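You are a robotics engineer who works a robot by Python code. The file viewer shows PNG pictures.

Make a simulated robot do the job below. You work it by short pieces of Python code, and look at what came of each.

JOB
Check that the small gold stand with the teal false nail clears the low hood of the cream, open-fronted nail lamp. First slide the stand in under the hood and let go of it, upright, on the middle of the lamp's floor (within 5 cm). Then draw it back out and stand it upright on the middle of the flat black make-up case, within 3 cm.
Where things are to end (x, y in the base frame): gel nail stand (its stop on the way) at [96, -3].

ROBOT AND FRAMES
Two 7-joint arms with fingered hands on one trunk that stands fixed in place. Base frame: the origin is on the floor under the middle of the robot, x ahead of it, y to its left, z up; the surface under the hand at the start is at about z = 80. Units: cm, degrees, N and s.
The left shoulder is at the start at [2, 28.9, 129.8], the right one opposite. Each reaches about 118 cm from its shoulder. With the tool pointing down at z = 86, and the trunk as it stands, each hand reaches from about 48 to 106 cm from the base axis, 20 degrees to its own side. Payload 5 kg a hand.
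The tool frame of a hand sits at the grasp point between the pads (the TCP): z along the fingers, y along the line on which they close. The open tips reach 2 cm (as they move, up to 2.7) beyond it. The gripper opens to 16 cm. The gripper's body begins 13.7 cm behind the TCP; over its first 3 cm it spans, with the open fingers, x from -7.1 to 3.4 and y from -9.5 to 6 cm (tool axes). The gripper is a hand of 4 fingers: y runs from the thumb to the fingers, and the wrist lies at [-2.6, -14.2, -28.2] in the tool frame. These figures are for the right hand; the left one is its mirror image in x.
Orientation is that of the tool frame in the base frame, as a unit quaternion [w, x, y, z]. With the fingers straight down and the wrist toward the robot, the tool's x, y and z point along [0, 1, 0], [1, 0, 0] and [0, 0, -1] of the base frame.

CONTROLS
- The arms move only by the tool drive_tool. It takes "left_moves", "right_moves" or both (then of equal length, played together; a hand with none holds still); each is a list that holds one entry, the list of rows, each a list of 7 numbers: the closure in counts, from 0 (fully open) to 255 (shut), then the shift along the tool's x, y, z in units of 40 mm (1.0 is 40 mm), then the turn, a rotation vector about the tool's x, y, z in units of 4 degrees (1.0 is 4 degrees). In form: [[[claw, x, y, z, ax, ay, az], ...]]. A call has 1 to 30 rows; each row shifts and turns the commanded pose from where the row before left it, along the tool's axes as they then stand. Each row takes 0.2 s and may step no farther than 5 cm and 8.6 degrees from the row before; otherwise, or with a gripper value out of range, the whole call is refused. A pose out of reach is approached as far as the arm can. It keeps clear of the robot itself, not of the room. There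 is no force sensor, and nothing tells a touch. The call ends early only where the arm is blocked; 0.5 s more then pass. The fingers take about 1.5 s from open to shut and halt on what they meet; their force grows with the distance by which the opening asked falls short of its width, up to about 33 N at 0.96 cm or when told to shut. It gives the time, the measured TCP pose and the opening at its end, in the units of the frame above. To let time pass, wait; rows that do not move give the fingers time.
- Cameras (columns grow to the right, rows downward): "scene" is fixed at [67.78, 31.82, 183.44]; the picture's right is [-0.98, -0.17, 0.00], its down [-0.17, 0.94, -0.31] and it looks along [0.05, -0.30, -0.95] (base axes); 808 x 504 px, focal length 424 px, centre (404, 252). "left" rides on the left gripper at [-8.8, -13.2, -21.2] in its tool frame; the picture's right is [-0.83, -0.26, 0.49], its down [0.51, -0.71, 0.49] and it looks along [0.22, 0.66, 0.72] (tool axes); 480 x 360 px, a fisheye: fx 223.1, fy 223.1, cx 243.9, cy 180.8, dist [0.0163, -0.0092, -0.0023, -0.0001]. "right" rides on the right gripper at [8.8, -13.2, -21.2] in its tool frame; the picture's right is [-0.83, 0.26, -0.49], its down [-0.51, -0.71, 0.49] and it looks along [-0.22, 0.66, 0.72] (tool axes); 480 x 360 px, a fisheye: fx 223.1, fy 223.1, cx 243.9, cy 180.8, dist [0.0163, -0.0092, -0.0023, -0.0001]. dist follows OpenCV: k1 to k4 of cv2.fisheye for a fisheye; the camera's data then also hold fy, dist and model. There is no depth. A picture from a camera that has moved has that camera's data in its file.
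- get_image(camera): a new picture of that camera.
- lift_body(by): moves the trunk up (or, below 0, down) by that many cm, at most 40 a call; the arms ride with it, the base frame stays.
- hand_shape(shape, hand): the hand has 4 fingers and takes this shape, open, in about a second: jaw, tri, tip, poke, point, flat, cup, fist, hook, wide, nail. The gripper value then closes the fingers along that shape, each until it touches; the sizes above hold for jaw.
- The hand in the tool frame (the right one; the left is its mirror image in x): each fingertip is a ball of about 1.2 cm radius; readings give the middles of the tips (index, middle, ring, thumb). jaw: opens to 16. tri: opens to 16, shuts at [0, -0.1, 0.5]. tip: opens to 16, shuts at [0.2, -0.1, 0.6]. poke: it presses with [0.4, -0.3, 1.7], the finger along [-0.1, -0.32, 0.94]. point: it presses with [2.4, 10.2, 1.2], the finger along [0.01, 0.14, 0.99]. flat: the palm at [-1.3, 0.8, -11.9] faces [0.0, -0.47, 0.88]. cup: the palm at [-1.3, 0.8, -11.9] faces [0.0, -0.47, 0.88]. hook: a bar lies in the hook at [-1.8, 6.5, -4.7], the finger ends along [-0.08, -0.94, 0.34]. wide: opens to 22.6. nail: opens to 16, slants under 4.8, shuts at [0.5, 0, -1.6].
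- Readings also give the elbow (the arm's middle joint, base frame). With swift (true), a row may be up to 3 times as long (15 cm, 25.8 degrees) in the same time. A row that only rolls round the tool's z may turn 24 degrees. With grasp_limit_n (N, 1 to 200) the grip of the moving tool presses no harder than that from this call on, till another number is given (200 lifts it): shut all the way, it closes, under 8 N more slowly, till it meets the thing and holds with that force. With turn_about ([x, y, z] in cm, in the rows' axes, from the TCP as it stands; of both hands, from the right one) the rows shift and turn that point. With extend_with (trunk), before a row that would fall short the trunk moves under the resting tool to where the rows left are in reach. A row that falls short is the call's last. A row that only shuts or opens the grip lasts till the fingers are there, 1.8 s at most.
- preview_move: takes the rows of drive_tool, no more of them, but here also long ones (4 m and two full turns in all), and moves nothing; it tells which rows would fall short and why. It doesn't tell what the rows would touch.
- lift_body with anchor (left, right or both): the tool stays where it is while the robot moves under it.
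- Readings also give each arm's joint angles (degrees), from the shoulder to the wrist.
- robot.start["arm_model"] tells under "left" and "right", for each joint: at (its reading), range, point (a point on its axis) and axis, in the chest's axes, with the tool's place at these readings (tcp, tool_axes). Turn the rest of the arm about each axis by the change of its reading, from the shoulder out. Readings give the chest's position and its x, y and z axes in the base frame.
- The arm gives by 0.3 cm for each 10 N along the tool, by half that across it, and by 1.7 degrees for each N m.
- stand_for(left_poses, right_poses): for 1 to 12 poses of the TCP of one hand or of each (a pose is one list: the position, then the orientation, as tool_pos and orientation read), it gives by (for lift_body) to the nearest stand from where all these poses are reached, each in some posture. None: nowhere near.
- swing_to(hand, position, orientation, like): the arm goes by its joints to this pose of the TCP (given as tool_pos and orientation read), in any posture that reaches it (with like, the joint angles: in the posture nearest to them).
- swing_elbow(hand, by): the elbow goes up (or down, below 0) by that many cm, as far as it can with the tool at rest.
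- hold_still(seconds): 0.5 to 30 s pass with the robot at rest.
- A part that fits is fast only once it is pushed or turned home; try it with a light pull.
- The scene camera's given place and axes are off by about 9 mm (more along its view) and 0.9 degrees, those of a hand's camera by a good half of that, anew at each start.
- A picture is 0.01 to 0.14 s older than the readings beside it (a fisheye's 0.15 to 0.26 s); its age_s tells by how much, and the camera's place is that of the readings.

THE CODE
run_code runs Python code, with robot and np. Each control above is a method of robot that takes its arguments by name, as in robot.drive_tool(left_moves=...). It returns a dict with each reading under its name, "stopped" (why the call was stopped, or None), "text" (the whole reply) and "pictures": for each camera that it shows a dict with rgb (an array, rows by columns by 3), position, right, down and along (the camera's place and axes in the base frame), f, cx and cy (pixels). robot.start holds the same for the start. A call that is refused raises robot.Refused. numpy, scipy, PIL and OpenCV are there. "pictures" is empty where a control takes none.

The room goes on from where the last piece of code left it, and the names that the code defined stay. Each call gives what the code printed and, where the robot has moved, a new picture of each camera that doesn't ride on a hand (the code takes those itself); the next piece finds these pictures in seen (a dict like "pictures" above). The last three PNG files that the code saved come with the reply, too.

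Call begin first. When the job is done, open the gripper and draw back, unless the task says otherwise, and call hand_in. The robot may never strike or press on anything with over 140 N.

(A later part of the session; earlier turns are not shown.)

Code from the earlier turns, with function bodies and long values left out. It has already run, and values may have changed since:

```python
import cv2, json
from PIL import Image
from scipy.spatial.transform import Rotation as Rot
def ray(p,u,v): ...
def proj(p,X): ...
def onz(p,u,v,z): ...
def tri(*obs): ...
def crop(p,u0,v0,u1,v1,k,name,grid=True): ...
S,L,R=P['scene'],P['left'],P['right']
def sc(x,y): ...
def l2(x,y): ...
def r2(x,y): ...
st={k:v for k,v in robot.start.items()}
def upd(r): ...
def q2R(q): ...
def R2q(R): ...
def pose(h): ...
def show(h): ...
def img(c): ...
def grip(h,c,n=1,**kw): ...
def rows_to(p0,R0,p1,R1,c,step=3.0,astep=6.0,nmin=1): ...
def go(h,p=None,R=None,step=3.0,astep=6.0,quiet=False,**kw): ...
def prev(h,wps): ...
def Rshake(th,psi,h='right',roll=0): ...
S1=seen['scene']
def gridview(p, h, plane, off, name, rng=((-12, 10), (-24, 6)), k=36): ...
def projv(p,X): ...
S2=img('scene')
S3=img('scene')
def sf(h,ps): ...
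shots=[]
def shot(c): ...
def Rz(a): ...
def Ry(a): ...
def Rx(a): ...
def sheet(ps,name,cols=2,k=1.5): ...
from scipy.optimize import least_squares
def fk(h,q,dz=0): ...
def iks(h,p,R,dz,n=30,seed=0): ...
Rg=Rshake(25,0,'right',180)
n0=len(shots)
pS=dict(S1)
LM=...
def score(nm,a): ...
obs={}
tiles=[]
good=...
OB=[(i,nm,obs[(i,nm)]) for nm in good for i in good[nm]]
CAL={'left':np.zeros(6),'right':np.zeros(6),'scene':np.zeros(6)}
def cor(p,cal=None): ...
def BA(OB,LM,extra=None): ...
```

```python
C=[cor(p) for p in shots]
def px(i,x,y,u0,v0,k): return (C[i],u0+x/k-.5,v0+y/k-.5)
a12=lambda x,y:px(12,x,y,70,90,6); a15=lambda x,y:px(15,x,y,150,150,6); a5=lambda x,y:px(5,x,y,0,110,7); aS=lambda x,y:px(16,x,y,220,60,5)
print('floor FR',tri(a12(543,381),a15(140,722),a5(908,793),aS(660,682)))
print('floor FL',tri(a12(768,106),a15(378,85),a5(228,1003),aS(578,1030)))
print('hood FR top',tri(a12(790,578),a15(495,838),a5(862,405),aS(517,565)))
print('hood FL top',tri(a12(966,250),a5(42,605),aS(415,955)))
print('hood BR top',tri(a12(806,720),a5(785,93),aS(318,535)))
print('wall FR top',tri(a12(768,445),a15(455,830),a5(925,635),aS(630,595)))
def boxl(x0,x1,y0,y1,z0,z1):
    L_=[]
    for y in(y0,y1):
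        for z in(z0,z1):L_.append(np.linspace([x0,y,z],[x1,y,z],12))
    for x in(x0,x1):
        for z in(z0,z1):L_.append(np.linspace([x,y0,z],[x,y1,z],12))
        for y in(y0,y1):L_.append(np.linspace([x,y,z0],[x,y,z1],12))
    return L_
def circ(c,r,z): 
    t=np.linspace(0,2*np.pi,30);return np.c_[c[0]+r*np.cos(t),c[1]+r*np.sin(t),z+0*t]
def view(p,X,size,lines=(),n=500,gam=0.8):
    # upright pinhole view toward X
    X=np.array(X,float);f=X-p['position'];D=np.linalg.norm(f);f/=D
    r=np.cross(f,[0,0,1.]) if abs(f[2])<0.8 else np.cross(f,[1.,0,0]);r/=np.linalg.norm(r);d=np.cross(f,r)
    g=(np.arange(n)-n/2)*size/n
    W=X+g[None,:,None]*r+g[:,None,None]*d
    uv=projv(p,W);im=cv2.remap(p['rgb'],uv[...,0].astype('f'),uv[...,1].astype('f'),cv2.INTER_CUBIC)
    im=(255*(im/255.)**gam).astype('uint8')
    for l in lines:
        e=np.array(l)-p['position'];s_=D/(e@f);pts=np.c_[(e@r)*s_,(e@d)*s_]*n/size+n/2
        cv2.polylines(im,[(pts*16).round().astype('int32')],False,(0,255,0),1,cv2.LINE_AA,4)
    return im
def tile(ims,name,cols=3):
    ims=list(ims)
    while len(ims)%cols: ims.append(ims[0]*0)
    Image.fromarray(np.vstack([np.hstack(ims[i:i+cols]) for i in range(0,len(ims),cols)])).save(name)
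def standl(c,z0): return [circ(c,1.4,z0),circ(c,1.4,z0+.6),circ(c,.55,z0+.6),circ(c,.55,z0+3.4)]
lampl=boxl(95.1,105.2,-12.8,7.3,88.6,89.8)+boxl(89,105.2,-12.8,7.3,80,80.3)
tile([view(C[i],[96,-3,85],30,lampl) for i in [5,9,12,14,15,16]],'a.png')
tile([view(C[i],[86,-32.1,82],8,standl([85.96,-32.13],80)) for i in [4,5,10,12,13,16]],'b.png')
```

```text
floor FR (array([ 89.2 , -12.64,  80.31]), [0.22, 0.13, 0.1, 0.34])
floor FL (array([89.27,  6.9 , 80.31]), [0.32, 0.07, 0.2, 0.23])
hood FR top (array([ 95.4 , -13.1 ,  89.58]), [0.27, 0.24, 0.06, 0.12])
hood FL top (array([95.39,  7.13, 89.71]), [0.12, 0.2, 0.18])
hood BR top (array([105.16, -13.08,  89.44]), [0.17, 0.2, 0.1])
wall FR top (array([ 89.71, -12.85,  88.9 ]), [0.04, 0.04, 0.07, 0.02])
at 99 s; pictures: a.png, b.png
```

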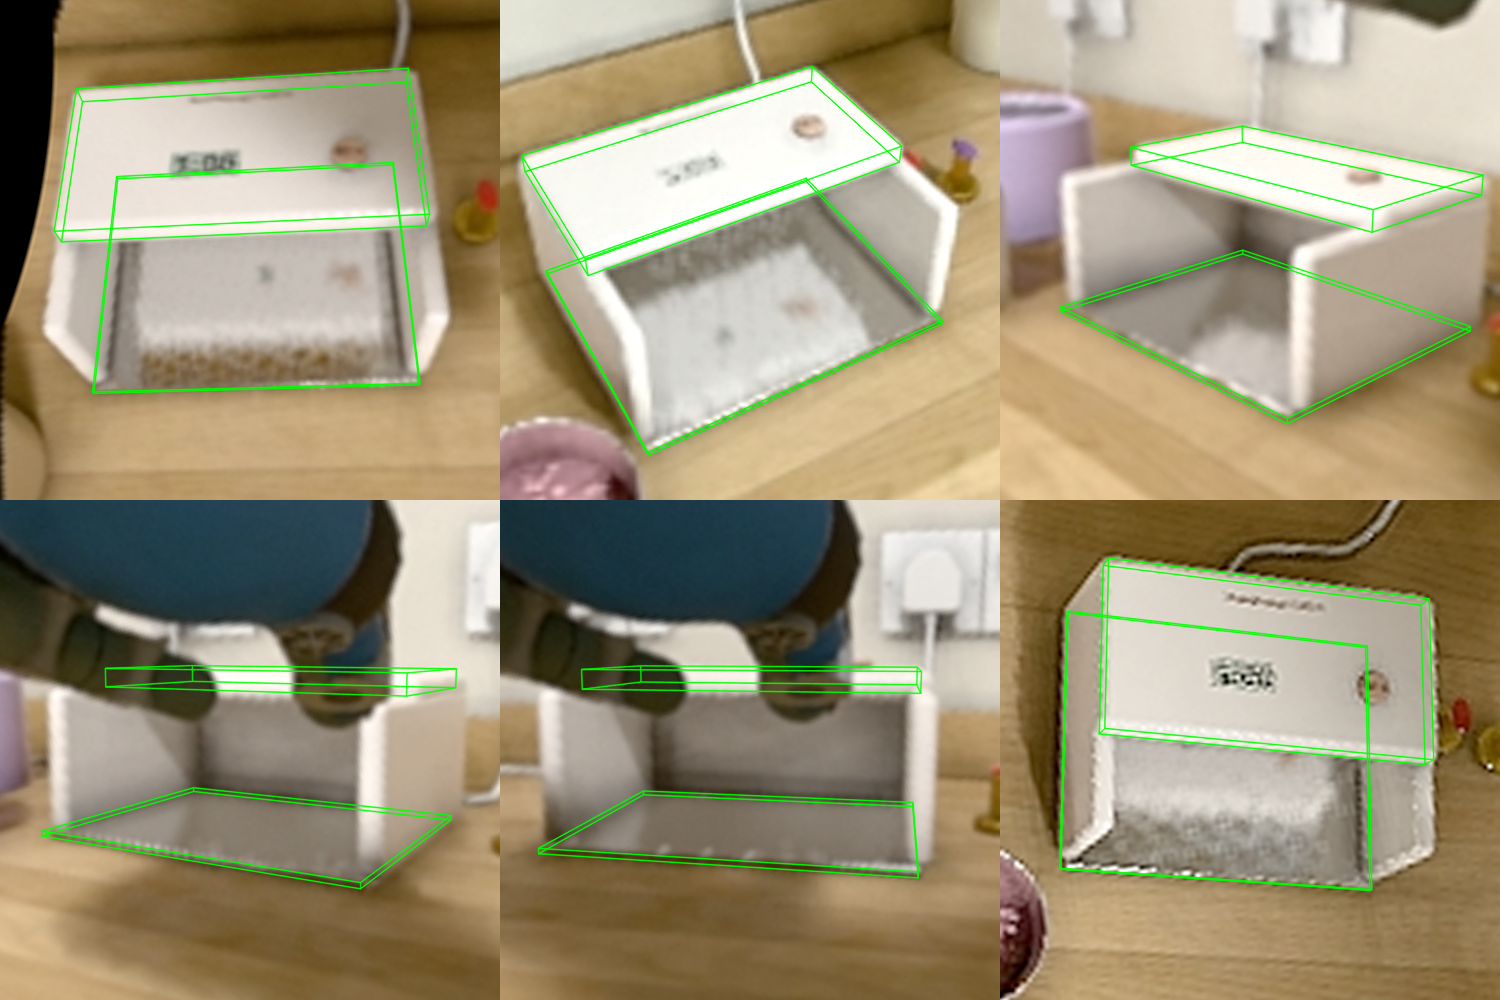

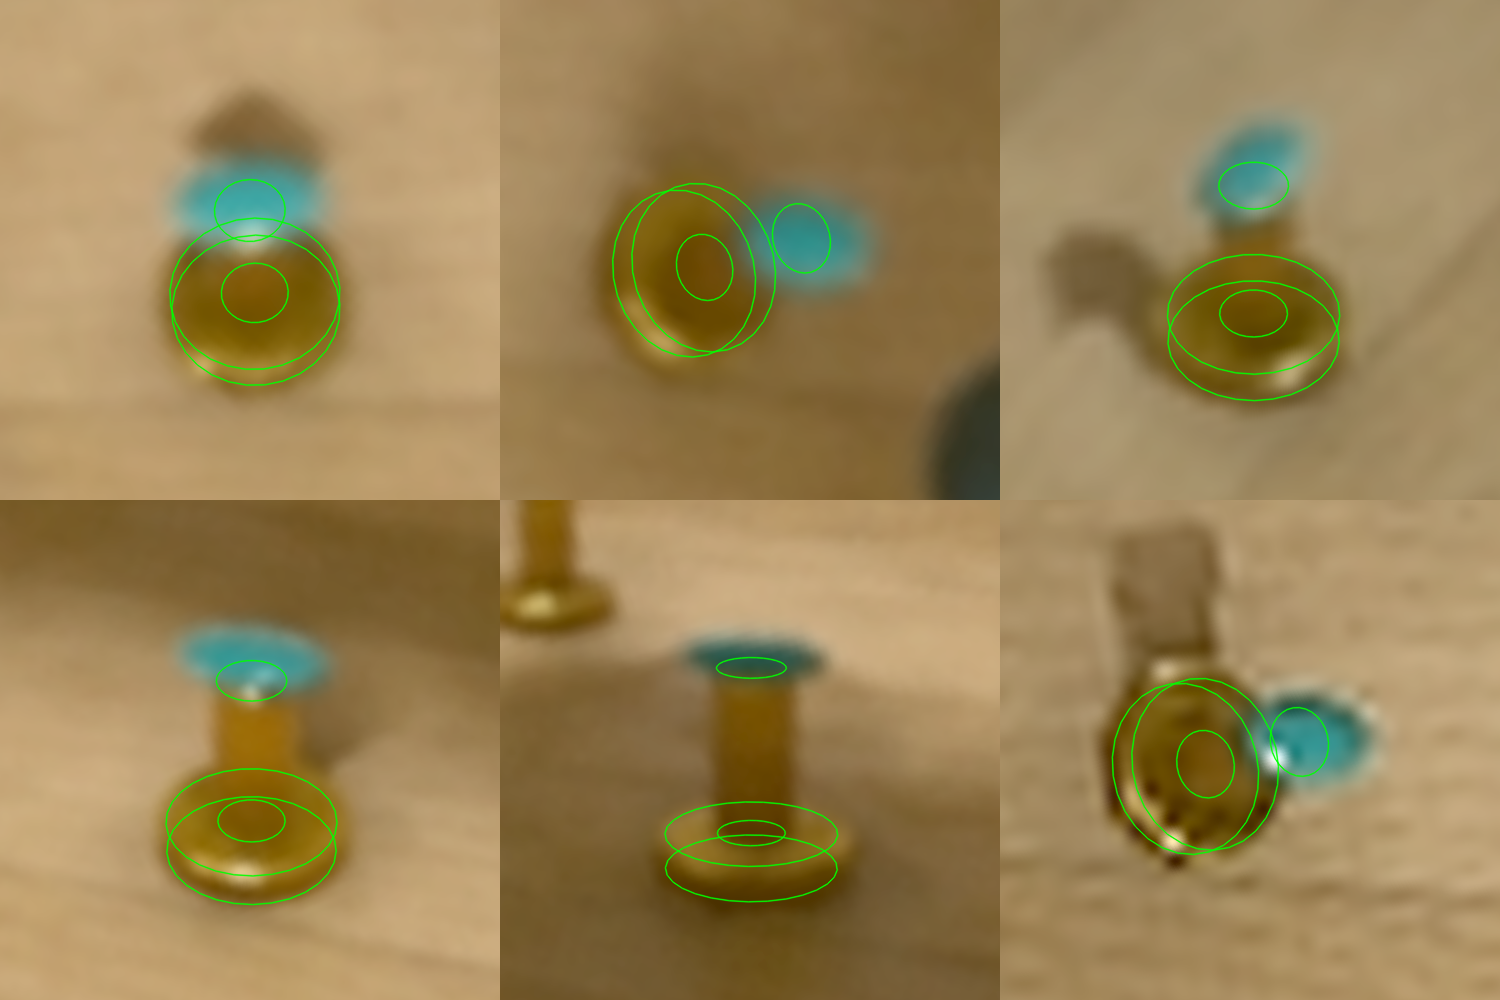

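```python
S2['cam']='scene';S3['cam']='scene'
sv=dict(st)
st['right_tool_pos']=[77.67,9.82,146.0];st['right_orientation']=[0.612,0.353,0.611,0.356]
gridview(cor(S2),'right',(0,2),5,'a.png',rng=((-10,6),(-18,4)),k=50)
st['right_tool_pos']=[78.13,5.23,142.01];st['right_orientation']=[0.122,0.664,0.24,0.697]
gridview(cor(S3),'right',(1,2),-2,'b.png',rng=((-10,10),(-18,4)),k=50)
st.update(sv)
Sn=img('scene');Sn['cam']='scene'
t,Rm=pose('right')
Image.fromarray(view(cor(Sn),t+Rm@[-3,0,-6],24,[circ(t+Rm@f,1.2,(t+Rm@f)[2]) for f in np.array(st['right_fingertips'])],n=900,gam=.6)).save('c.png')
```

```text
at 99 s; pictures: a.png, b.png, c.png
```

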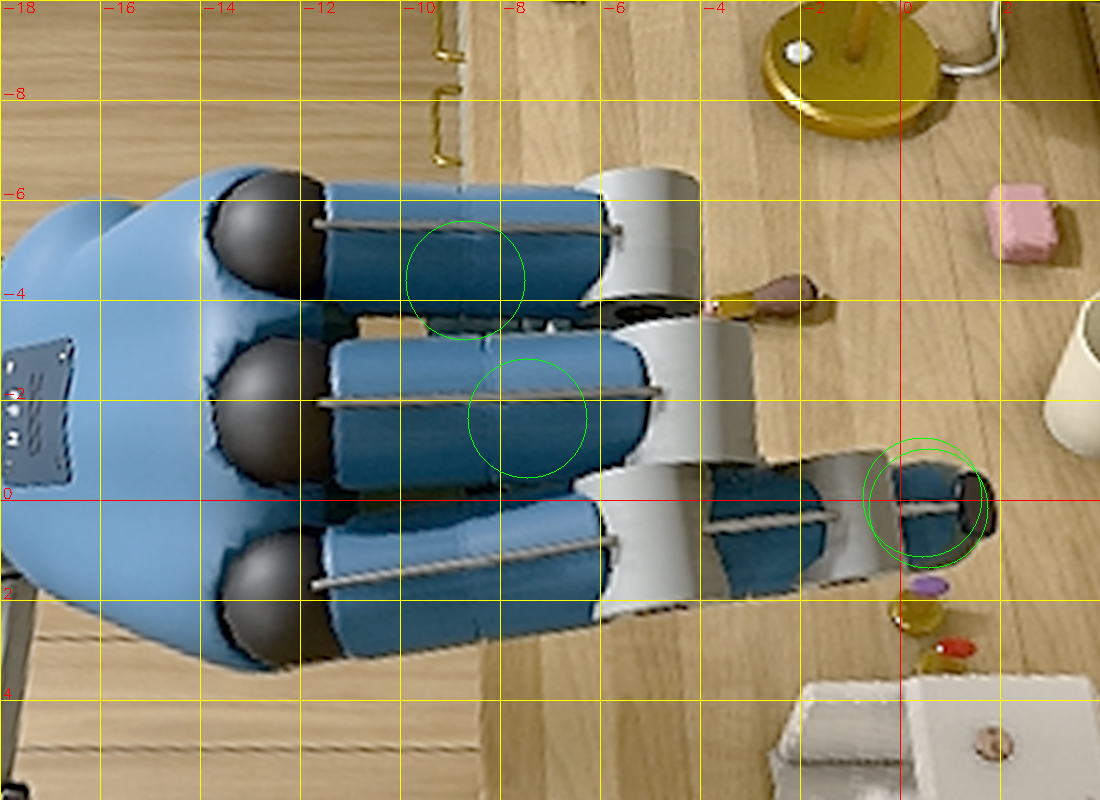

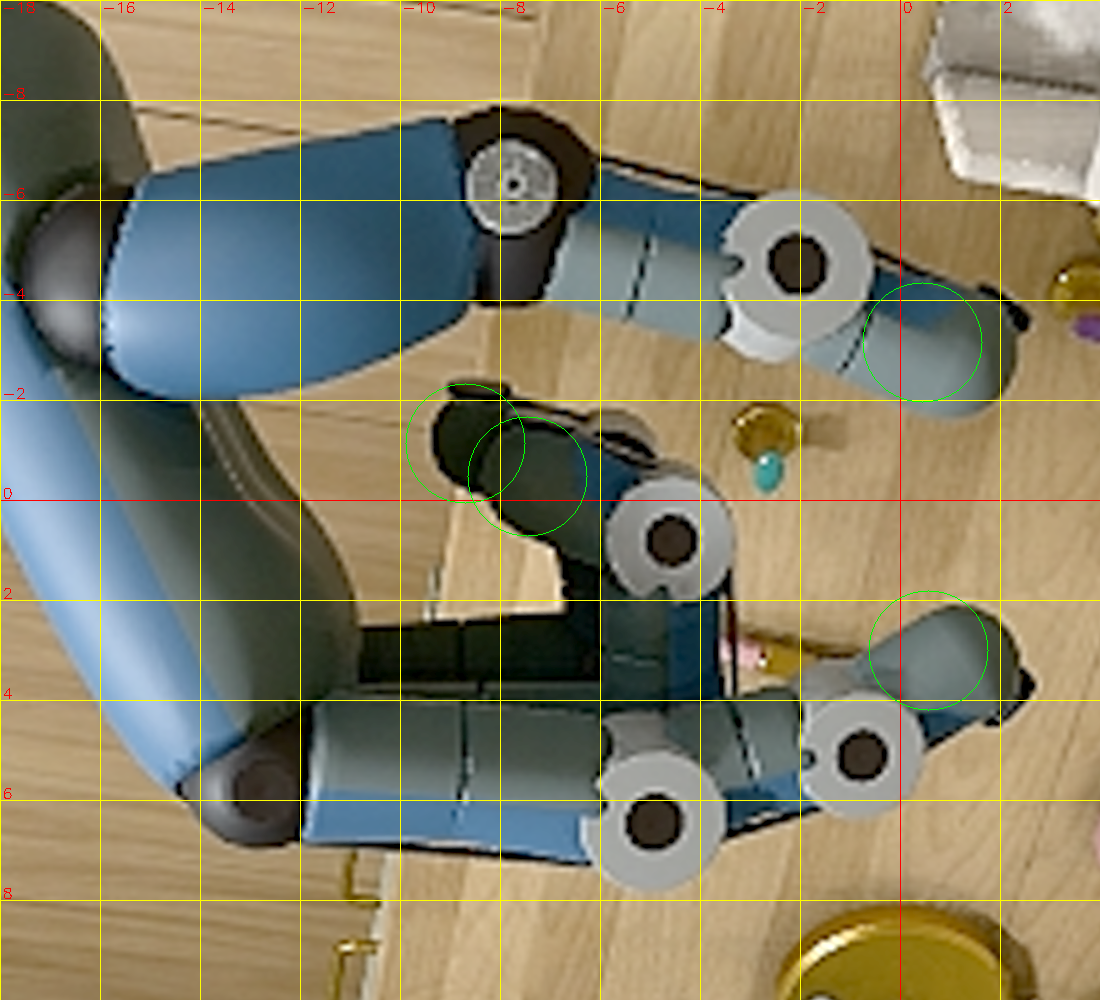

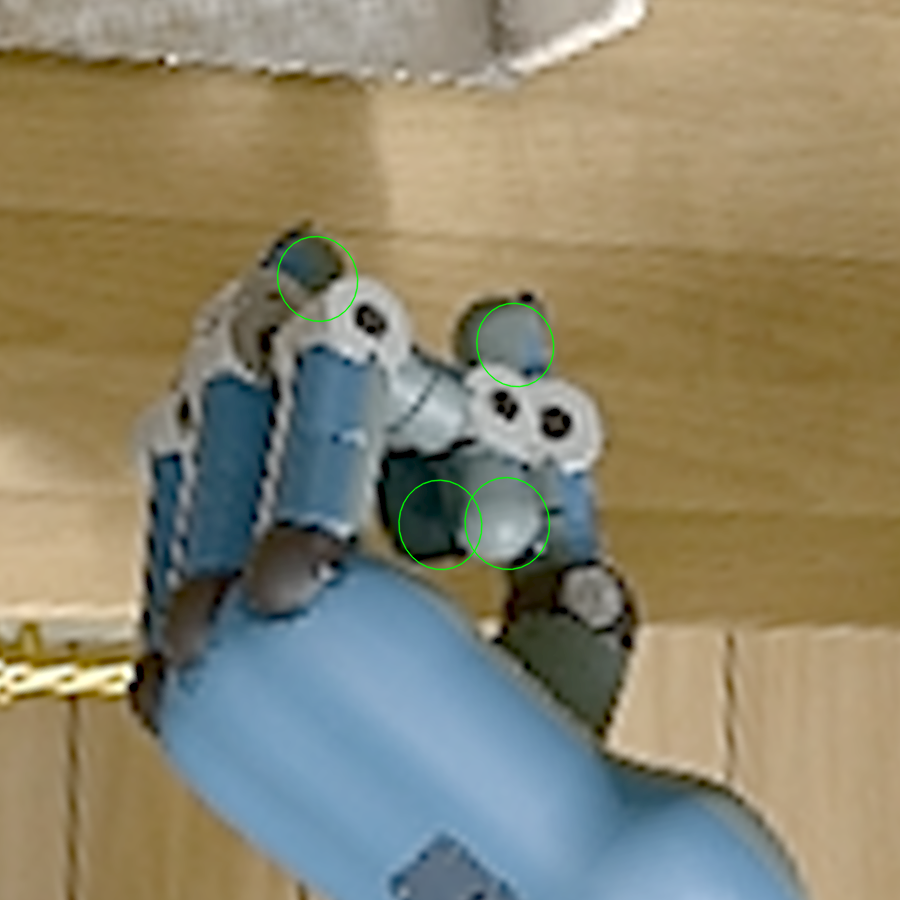

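```python
PIN=np.array([0.12,0,0.55])
def RG(ps,th=23): return Rshake(th,ps,'right',180)
def pin():
    t,Rm=pose('right');return t+Rm@PIN
def gp(X,R,step=2.0,fine=0,astep=4,**kw):
    go('right',np.array(X,float)-R@PIN,R,step=step,astep=astep,quiet=True,**kw)
    for i in range(fine):
        if np.linalg.norm(pin()-X)<0.08: break
        go('right',np.array(X,float)-R@PIN,R,step=step,astep=astep,quiet=True,**kw)
    t,Rm=pose('right')
    print('pin',pin(),'err',pin()-X,'ang',np.degrees(Rot.from_matrix(Rm@R.T).as_rotvec()).round(1),'w',st['right_width'],'j',st['right_joint angles'])
def tipsw(h='right'):
    t,Rm=pose(h);return np.array(st[h+'_fingertips'])@Rm.T+t
def ball(p,c,r=1.2):
    f=c-p['position'];f/=np.linalg.norm(f);a=np.cross(f,[0.3,0.1,1]);a/=np.linalg.norm(a);b=np.cross(f,a);t=np.linspace(0,2*np.pi,30)
    return c+r*(np.cos(t)[:,None]*a+np.sin(t)[:,None]*b)
def standl(c,z0): return [circ(c,1.6,z0+.3),circ(c,.65,z0+.6),circ(c,.65,z0+3.4)]
def look(X,size=14,lines=(),cams=('right','scene'),name='a.png',n=650,balls=True):
    ims=[]
    for c in cams:
        p=cor(shot(c));T=tipsw()
        ims.append(view(p,X,size,list(lines)+([ball(p,T[0]),ball(p,T[3])] if balls else []),n=n,gam=.7))
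    tile(ims,name,cols=len(ims))
ST=np.array([85.98,-32.15,82.15])
prev('right',[(np.array(X)-RG(ps)@PIN,RG(ps)) for X,ps in [([79,-32,90],0),([81,-32.15,83],0),(ST,0),([86,-32,86],0),([83,-25,86],0),([84,-2.4,84],7),([96.3,-2.4,82.6],7)]])
gp([79,-32,90],RG(0),step=3)
grip('right',185)
gp([81,-32.15,83.5],RG(0),fine=1)
robot.hold_still(seconds=0.5)
look([84,-32.15,82.5],16,standl(ST,80))
print(tipsw())
```

```text
every row is in reach
right fingertips at the last pose, as now bent (base frame): [[96.0, 0.8, 82.5], [89.7, -3.5, 87.2], [89.8, -4.1, 90.5], [96.6, -5.3, 82.8]]
pin [ 79.19 -31.82  90.13] err [0.19 0.18 0.13] ang [-0.   0.1  0.3] w 3.65 j [133.0, 63.8, 39.7, 111.8, -49.3, -2.7, -104.0]
pin [ 80.88 -32.33  83.63] err [-0.12 -0.18  0.13] ang [ 0.2  0.1 -0.3] w 4.53 j [117.5, 65.0, 50.1, 108.5, -51.3, -0.8, -108.2]
[[ 80.97 -28.9   83.6 ]
 [ 74.21 -32.79  88.39]
 [ 74.14 -33.45  91.42]
 [ 80.76 -35.88  83.81]]
at 105 s; pictures: scene, a.png
```

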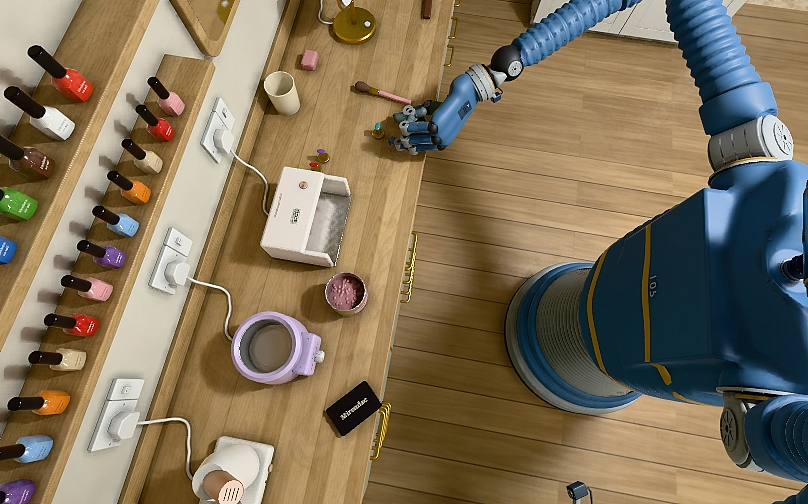

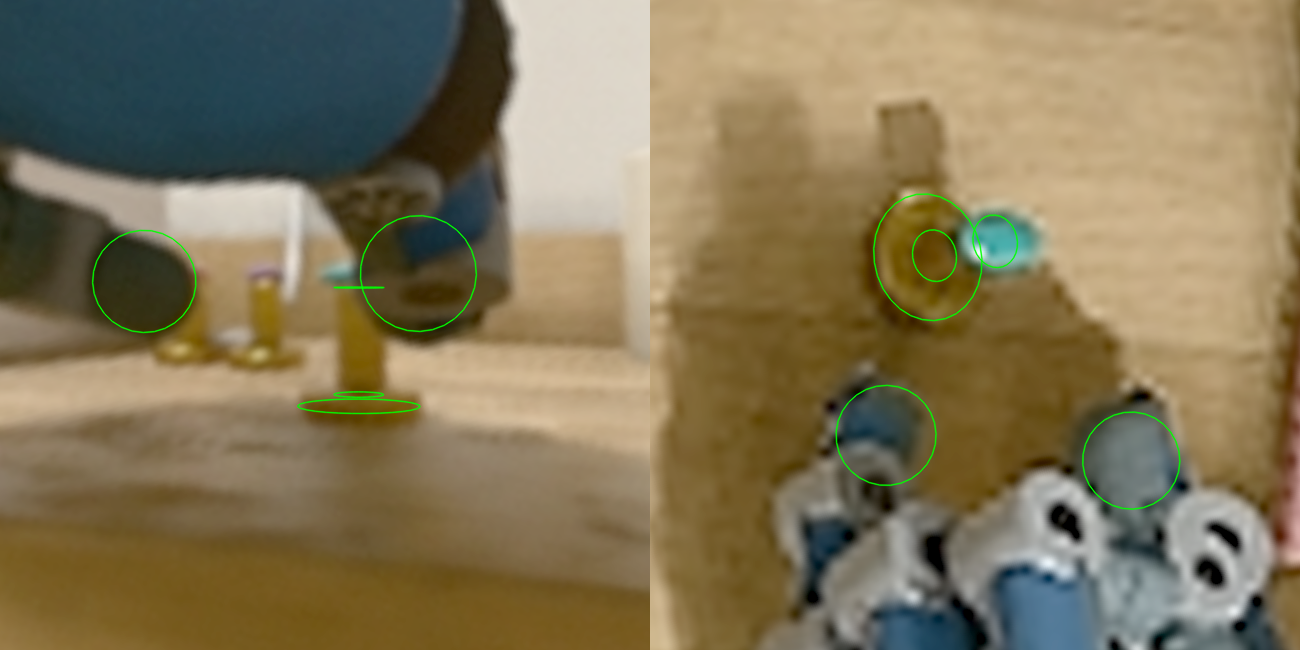

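```python
gp([82.5,-32.15,82.3],RG(0),step=1)
gp([85.98,-32.15,82.2],RG(0),step=0.8)
upd(robot.hold_still(seconds=0.5))
print(pin(),tipsw())
look([85.5,-32.15,82.5],14,standl(ST,80))
```

```text
pin [ 82.55 -32.12  82.25] err [ 0.05  0.03 -0.05] ang [-0.3 -0.4 -0.4] w 4.53 j [112.1, 64.1, 54.7, 106.1, -52.2, -0.8, -109.2]
pin [ 85.95 -32.01  82.25] err [-0.03  0.14  0.05] ang [-0.3  0.1  0.4] w 4.53 j [102.4, 62.3, 66.9, 99.5, -51.2, -6.5, -112.1]
[ 85.95 -32.    82.25] [[ 86.   -28.57  82.19]
 [ 79.3  -32.51  87.03]
 [ 79.24 -33.14  90.06]
 [ 85.87 -35.55  82.46]]
at 109 s; pictures: scene, a.png
```

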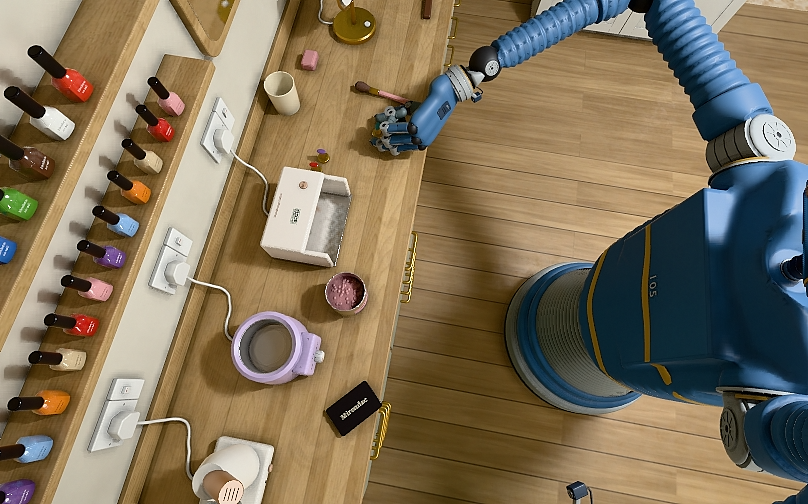

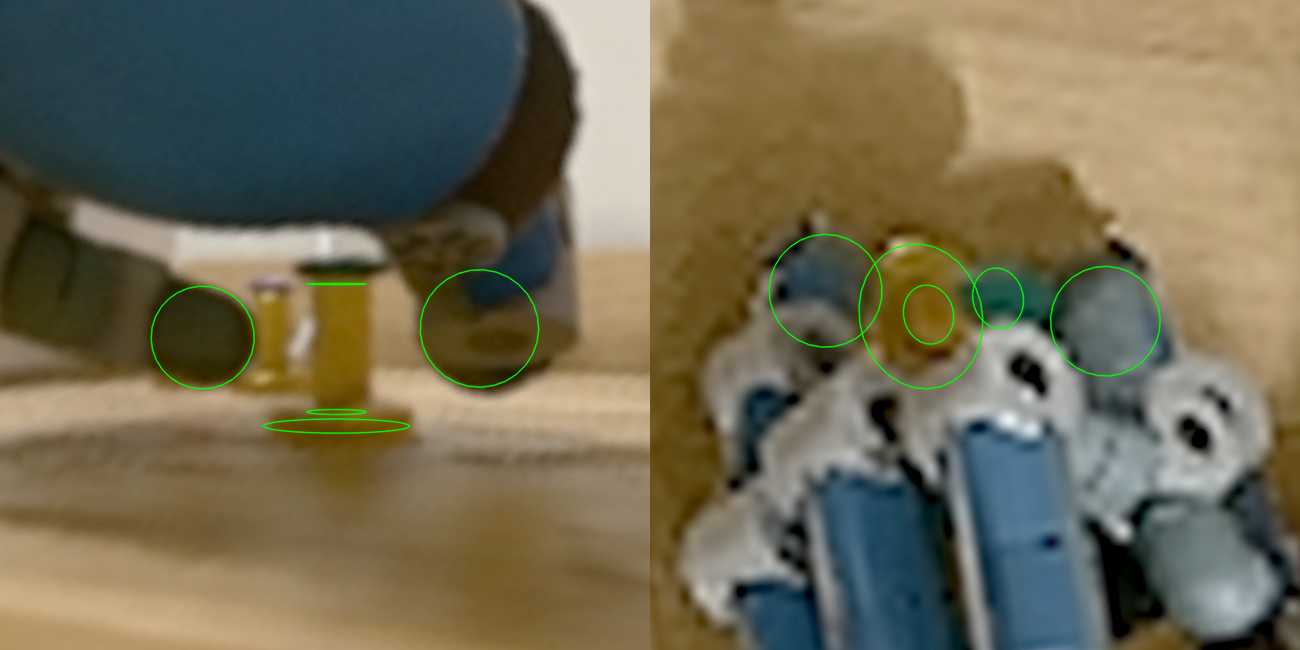

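```python
grip('right',215,grasp_limit_n=6);print(st['right_width'],tipsw())
look([85.5,-32.15,82.5],12,standl(ST,80),name='a.png')
grip('right',255,grasp_limit_n=6);upd(robot.hold_still(seconds=0.5));print(st['right_width'],st['right_fingertips'],tipsw())
look([85.5,-32.15,82.5],12,standl(ST,80),name='b.png')
```

```text
2.34 [[ 85.85 -30.12  82.11]
 [ 78.82 -32.62  87.12]
 [ 78.84 -33.09  90.36]
 [ 85.85 -34.21  82.33]]
1.1 [[0.34, 1.71, 0.58], [-1.57, -0.5, -9.02], [-4.46, -0.79, -10.34], [0.03, -1.79, 0.56]] [[ 85.88 -30.3   82.04]
 [ 77.83 -32.54  87.58]
 [ 77.75 -32.83  90.76]
 [ 86.   -33.8   82.33]]
at 113 s; pictures: scene, a.png, b.png
```

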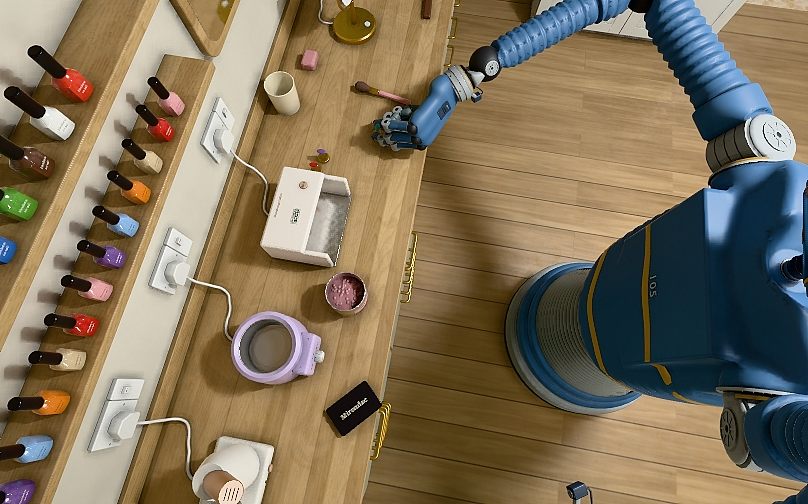

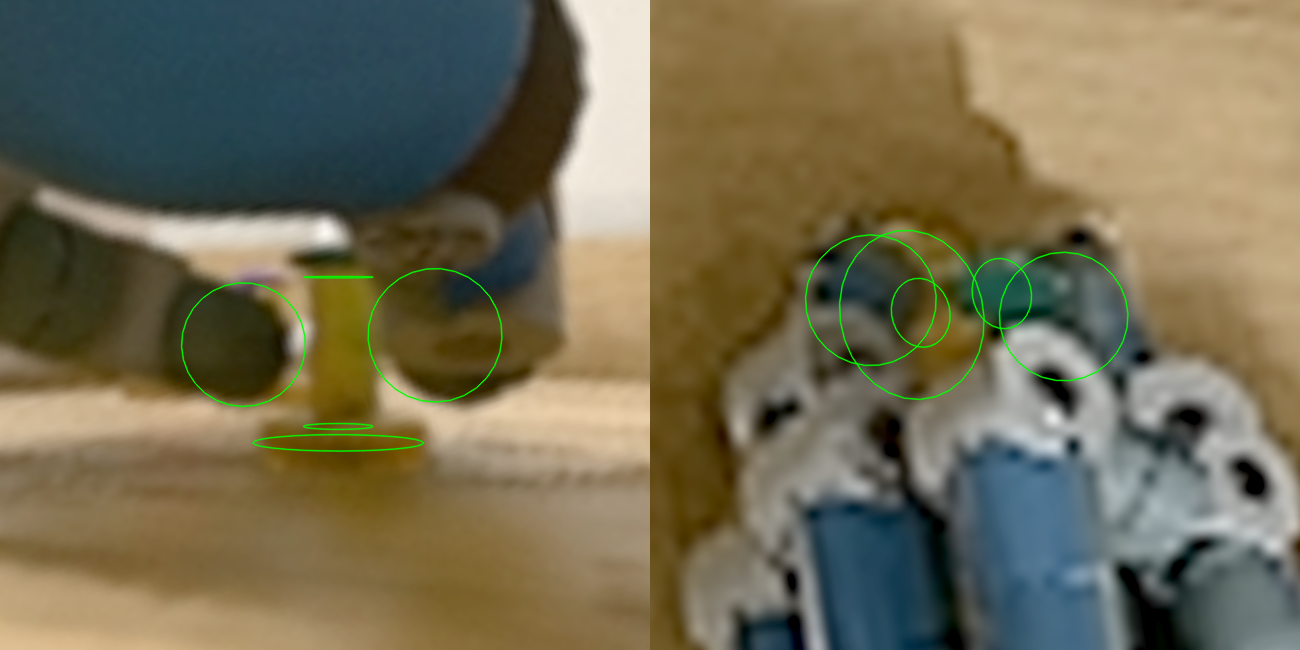

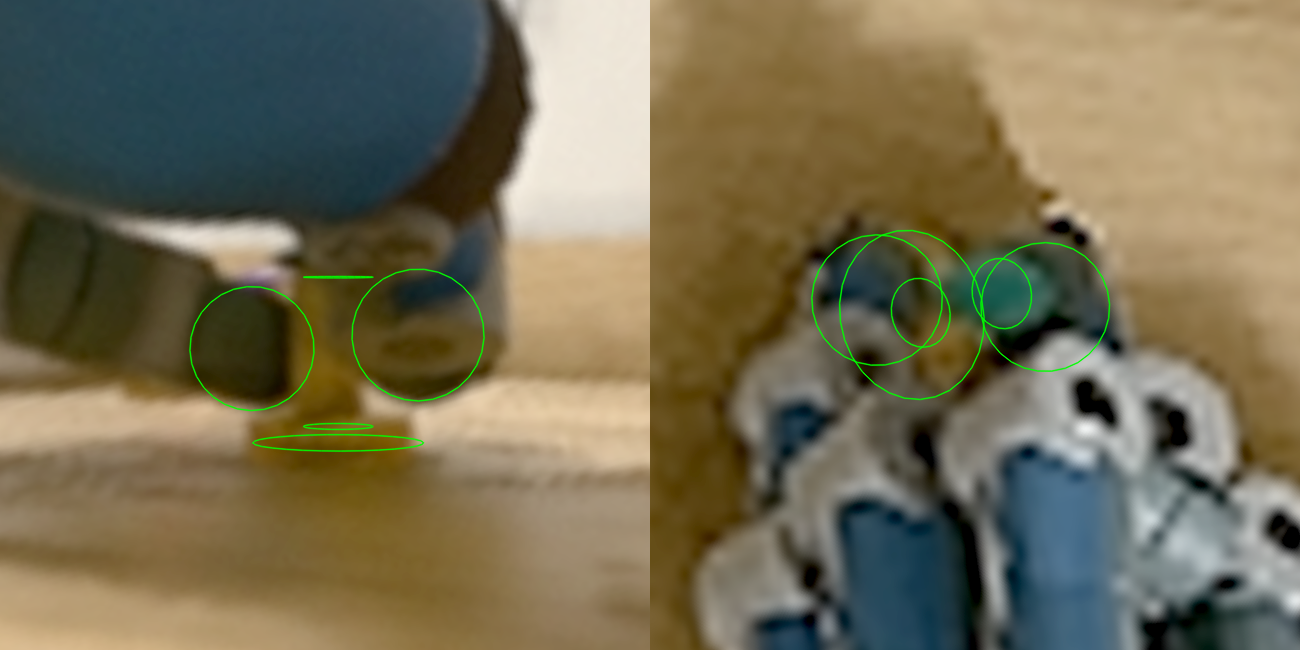

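```python
g0=pin();print(g0)
gp(g0+[0,0,2.5],RG(0),step=0.5)
upd(robot.hold_still(seconds=0.7));print(st['right_width'],st['right_fingertips'])
g=pin()
look(g,12,standl(g,g[2]-2.2),name='a.png')
```

```text
[ 85.95 -32.01  82.25]
pin [ 85.92 -32.03  84.84] err [-0.03 -0.02  0.09] ang [-0.3  0.3  0.4] w 1.1 j [107.0, 62.1, 64.1, 99.9, -51.5, -7.6, -109.5]
1.1 [[0.34, 1.71, 0.58], [-1.46, -0.43, -9.16], [-4.52, -0.71, -10.29], [0.03, -1.79, 0.56]]
at 115 s; pictures: scene, a.png
```

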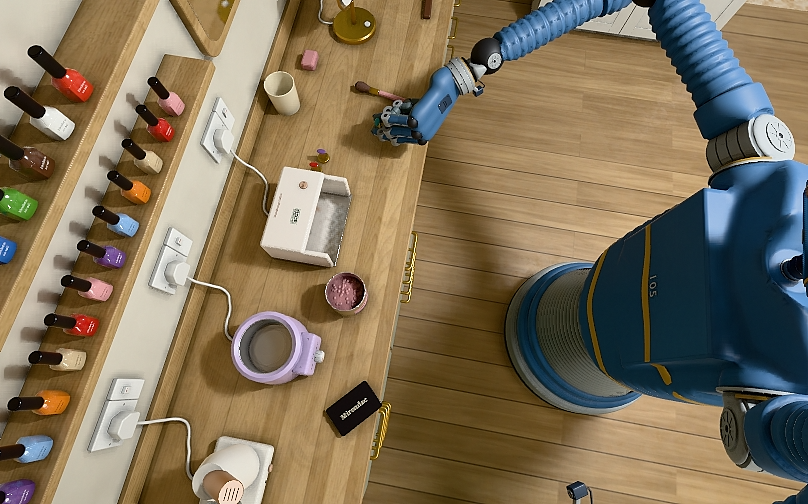

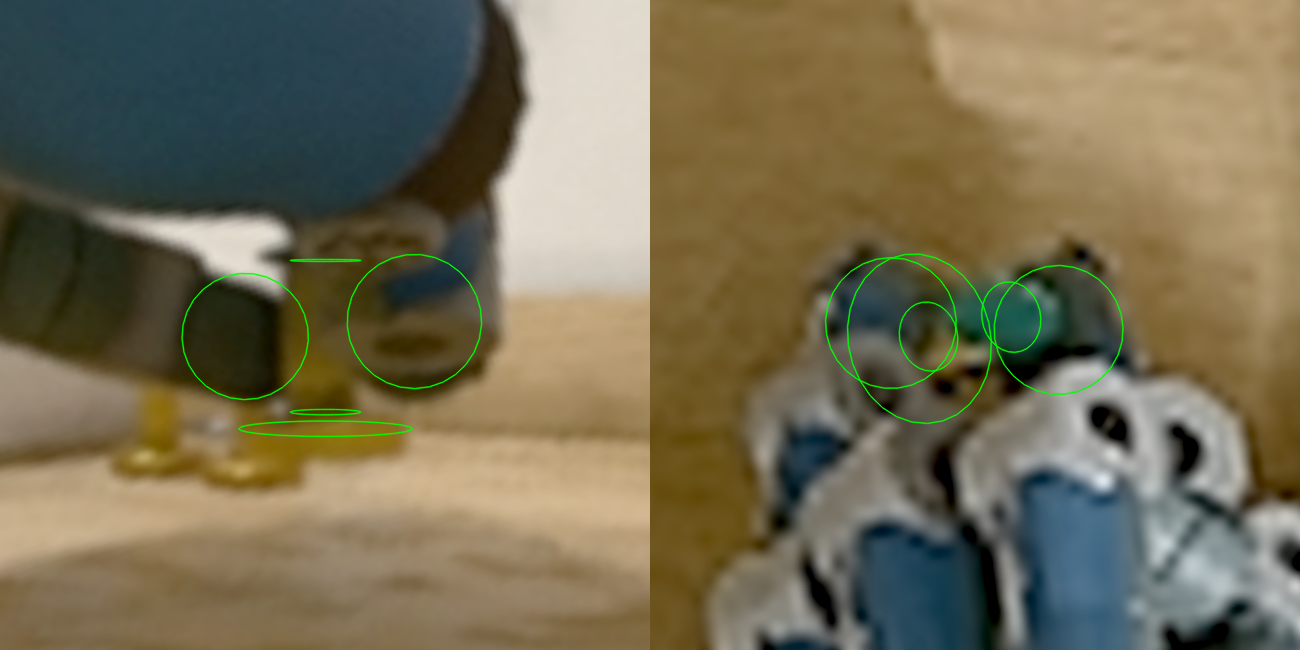

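```python
print('tin',onz(C[16],344,291,88.5),onz(C[16],344,272,88.5))
gp([83.5,-24,85],RG(0),step=1.5)
gp([84,-2.4,84.5],RG(7),step=1.5)
gp([88,-2.4,83.6],RG(7),step=1)
upd(robot.hold_still(seconds=0.5));print(st['right_width'],st['right_fingertips'])
g=pin()
lampl=boxl(95.1,105.2,-13.1,7.2,88.6,89.8)+boxl(89.2,105.2,-12.8,7.0,80,80.3)
look(g+[2,0,2],28,standl(g,g[2]-2.25)+lampl,name='a.png',n=800)
```

```text
tin [84.04 14.38 88.5 ] [85.   10.07 88.5 ]
pin [ 83.62 -23.88  84.84] err [ 0.12  0.12 -0.16] ang [-0.2 -0.3 -0.4] w 1.04 j [124.1, 50.4, 40.4, 107.9, -42.0, 10.1, -107.0]
pin [83.82 -2.51 84.56] err [-0.18 -0.11  0.06] ang [-0.  -0.   0.1] w 0.93 j [121.6, 27.4, 42.4, 103.9, -33.5, 19.0, -103.4]
pin [88.06 -2.44 83.78] err [ 0.06 -0.04  0.18] ang [0.3 0.3 0.1] w 0.93 j [116.0, 27.3, 47.0, 95.9, -38.4, 13.9, -101.2]
0.85 [[0.25, 1.78, 0.7], [-1.46, -0.43, -9.16], [-4.52, -0.71, -10.29], [0.13, -1.74, 0.43]]
at 123 s; pictures: scene, a.png
```

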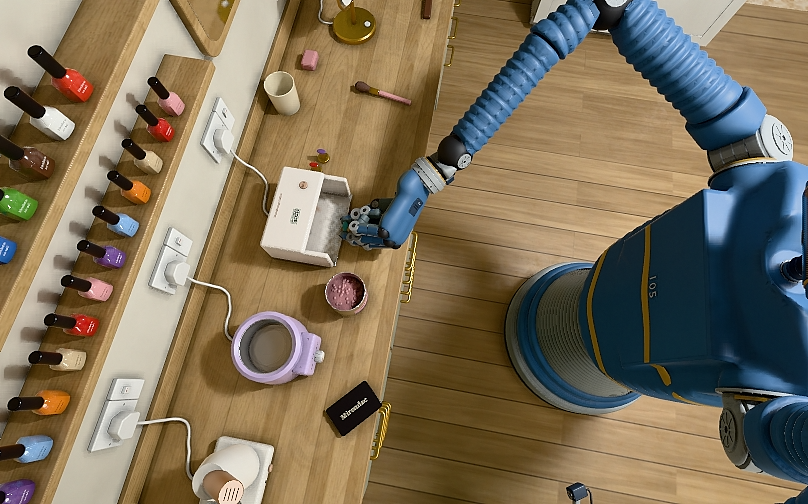

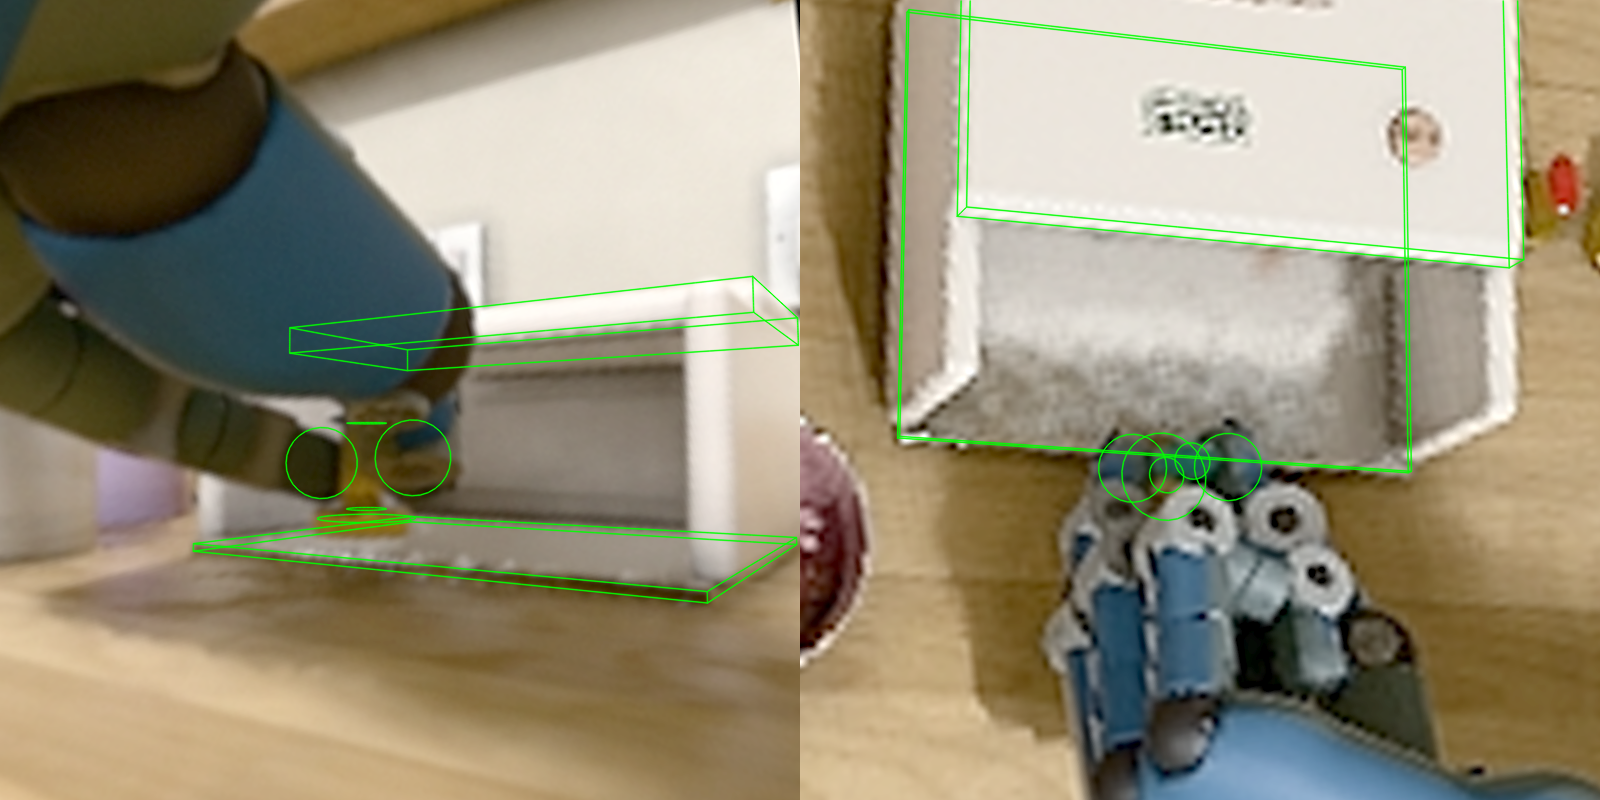

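```python
pr=cor(shots[-2]);ps=cor(shots[-1])
tile([view(pr,g,9,standl(g,g[2]-2.25),n=700,gam=.6),view(ps,g,9,standl(g,g[2]-2.25),n=700,gam=.6),view(pr,g,9,n=700,gam=.6),view(ps,g,9,n=700,gam=.6)],'a.png',cols=2)
```

```text
at 123 s; pictures: a.png
```

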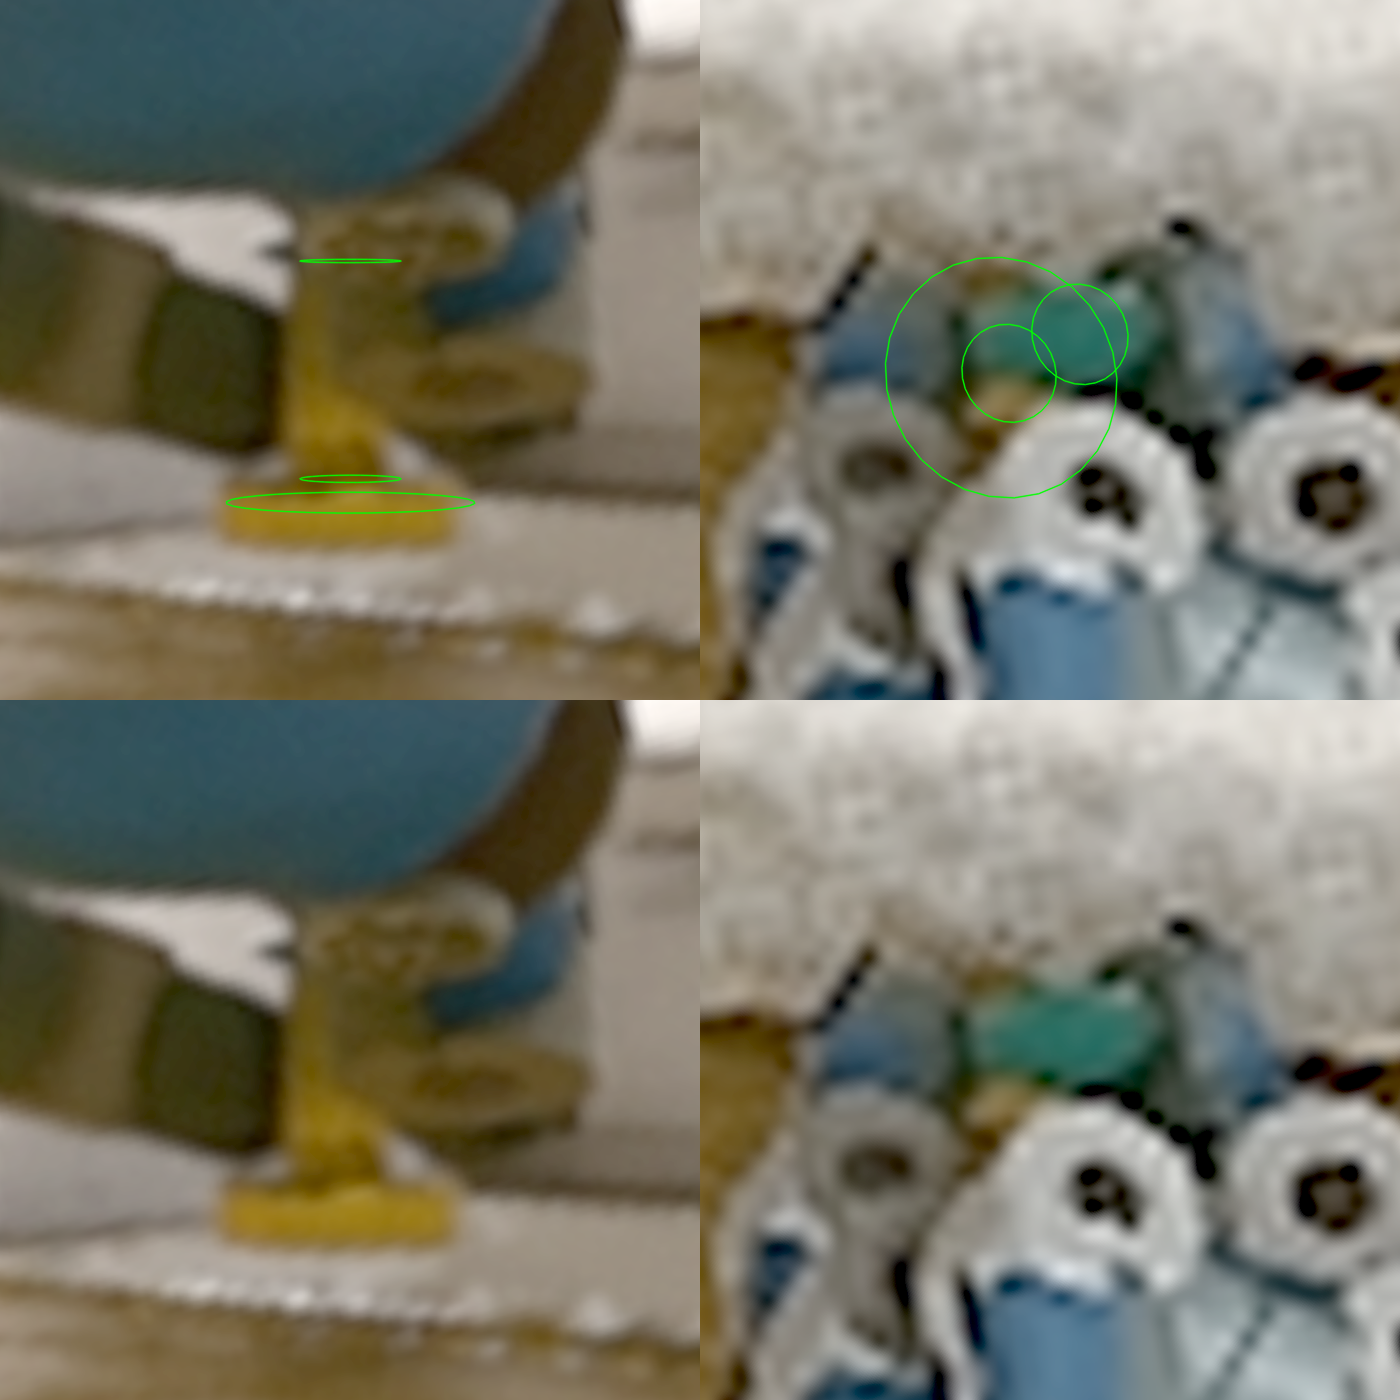

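```python
gp([91,-2.4,83.3],RG(7),step=1)
gp([94.6,-2.4,83.1],RG(7),step=0.8)
upd(robot.hold_still(seconds=0.5));print(st['right_width'],st['right_fingertips'])
g=pin()
look(g+[-2,0,2],26,[],name='a.png',n=800,balls=False)
pr=cor(shots[-2]);ps=cor(shots[-1])
xl=[np.linspace([x,-8,89.5],[x,5,89.5],5) for x in (92.1,93.1,94.1,95.1)]
tile([view(pr,g,9,[circ(g,1.6,80.3)],n=700,gam=.6),view(ps,[93,0,89.5],12,xl,n=700,gam=.8)],'b.png',cols=2)
```

```text
pin [91.03 -2.41 83.24] err [ 0.03 -0.01 -0.06] ang [-0.1 -0.   0.2] w 0.85 j [112.2, 26.7, 50.4, 90.2, -41.9, 10.4, -100.2]
pin [94.49 -2.41 83.23] err [-0.11 -0.01  0.13] ang [-0.1 -0.1 -0.4] w 0.85 j [107.3, 26.2, 56.2, 83.1, -45.9, 5.4, -99.2]
0.86 [[0.25, 1.78, 0.7], [-1.46, -0.43, -9.16], [-4.52, -0.71, -10.29], [0.13, -1.74, 0.43]]
at 127 s; pictures: scene, a.png, b.png
```

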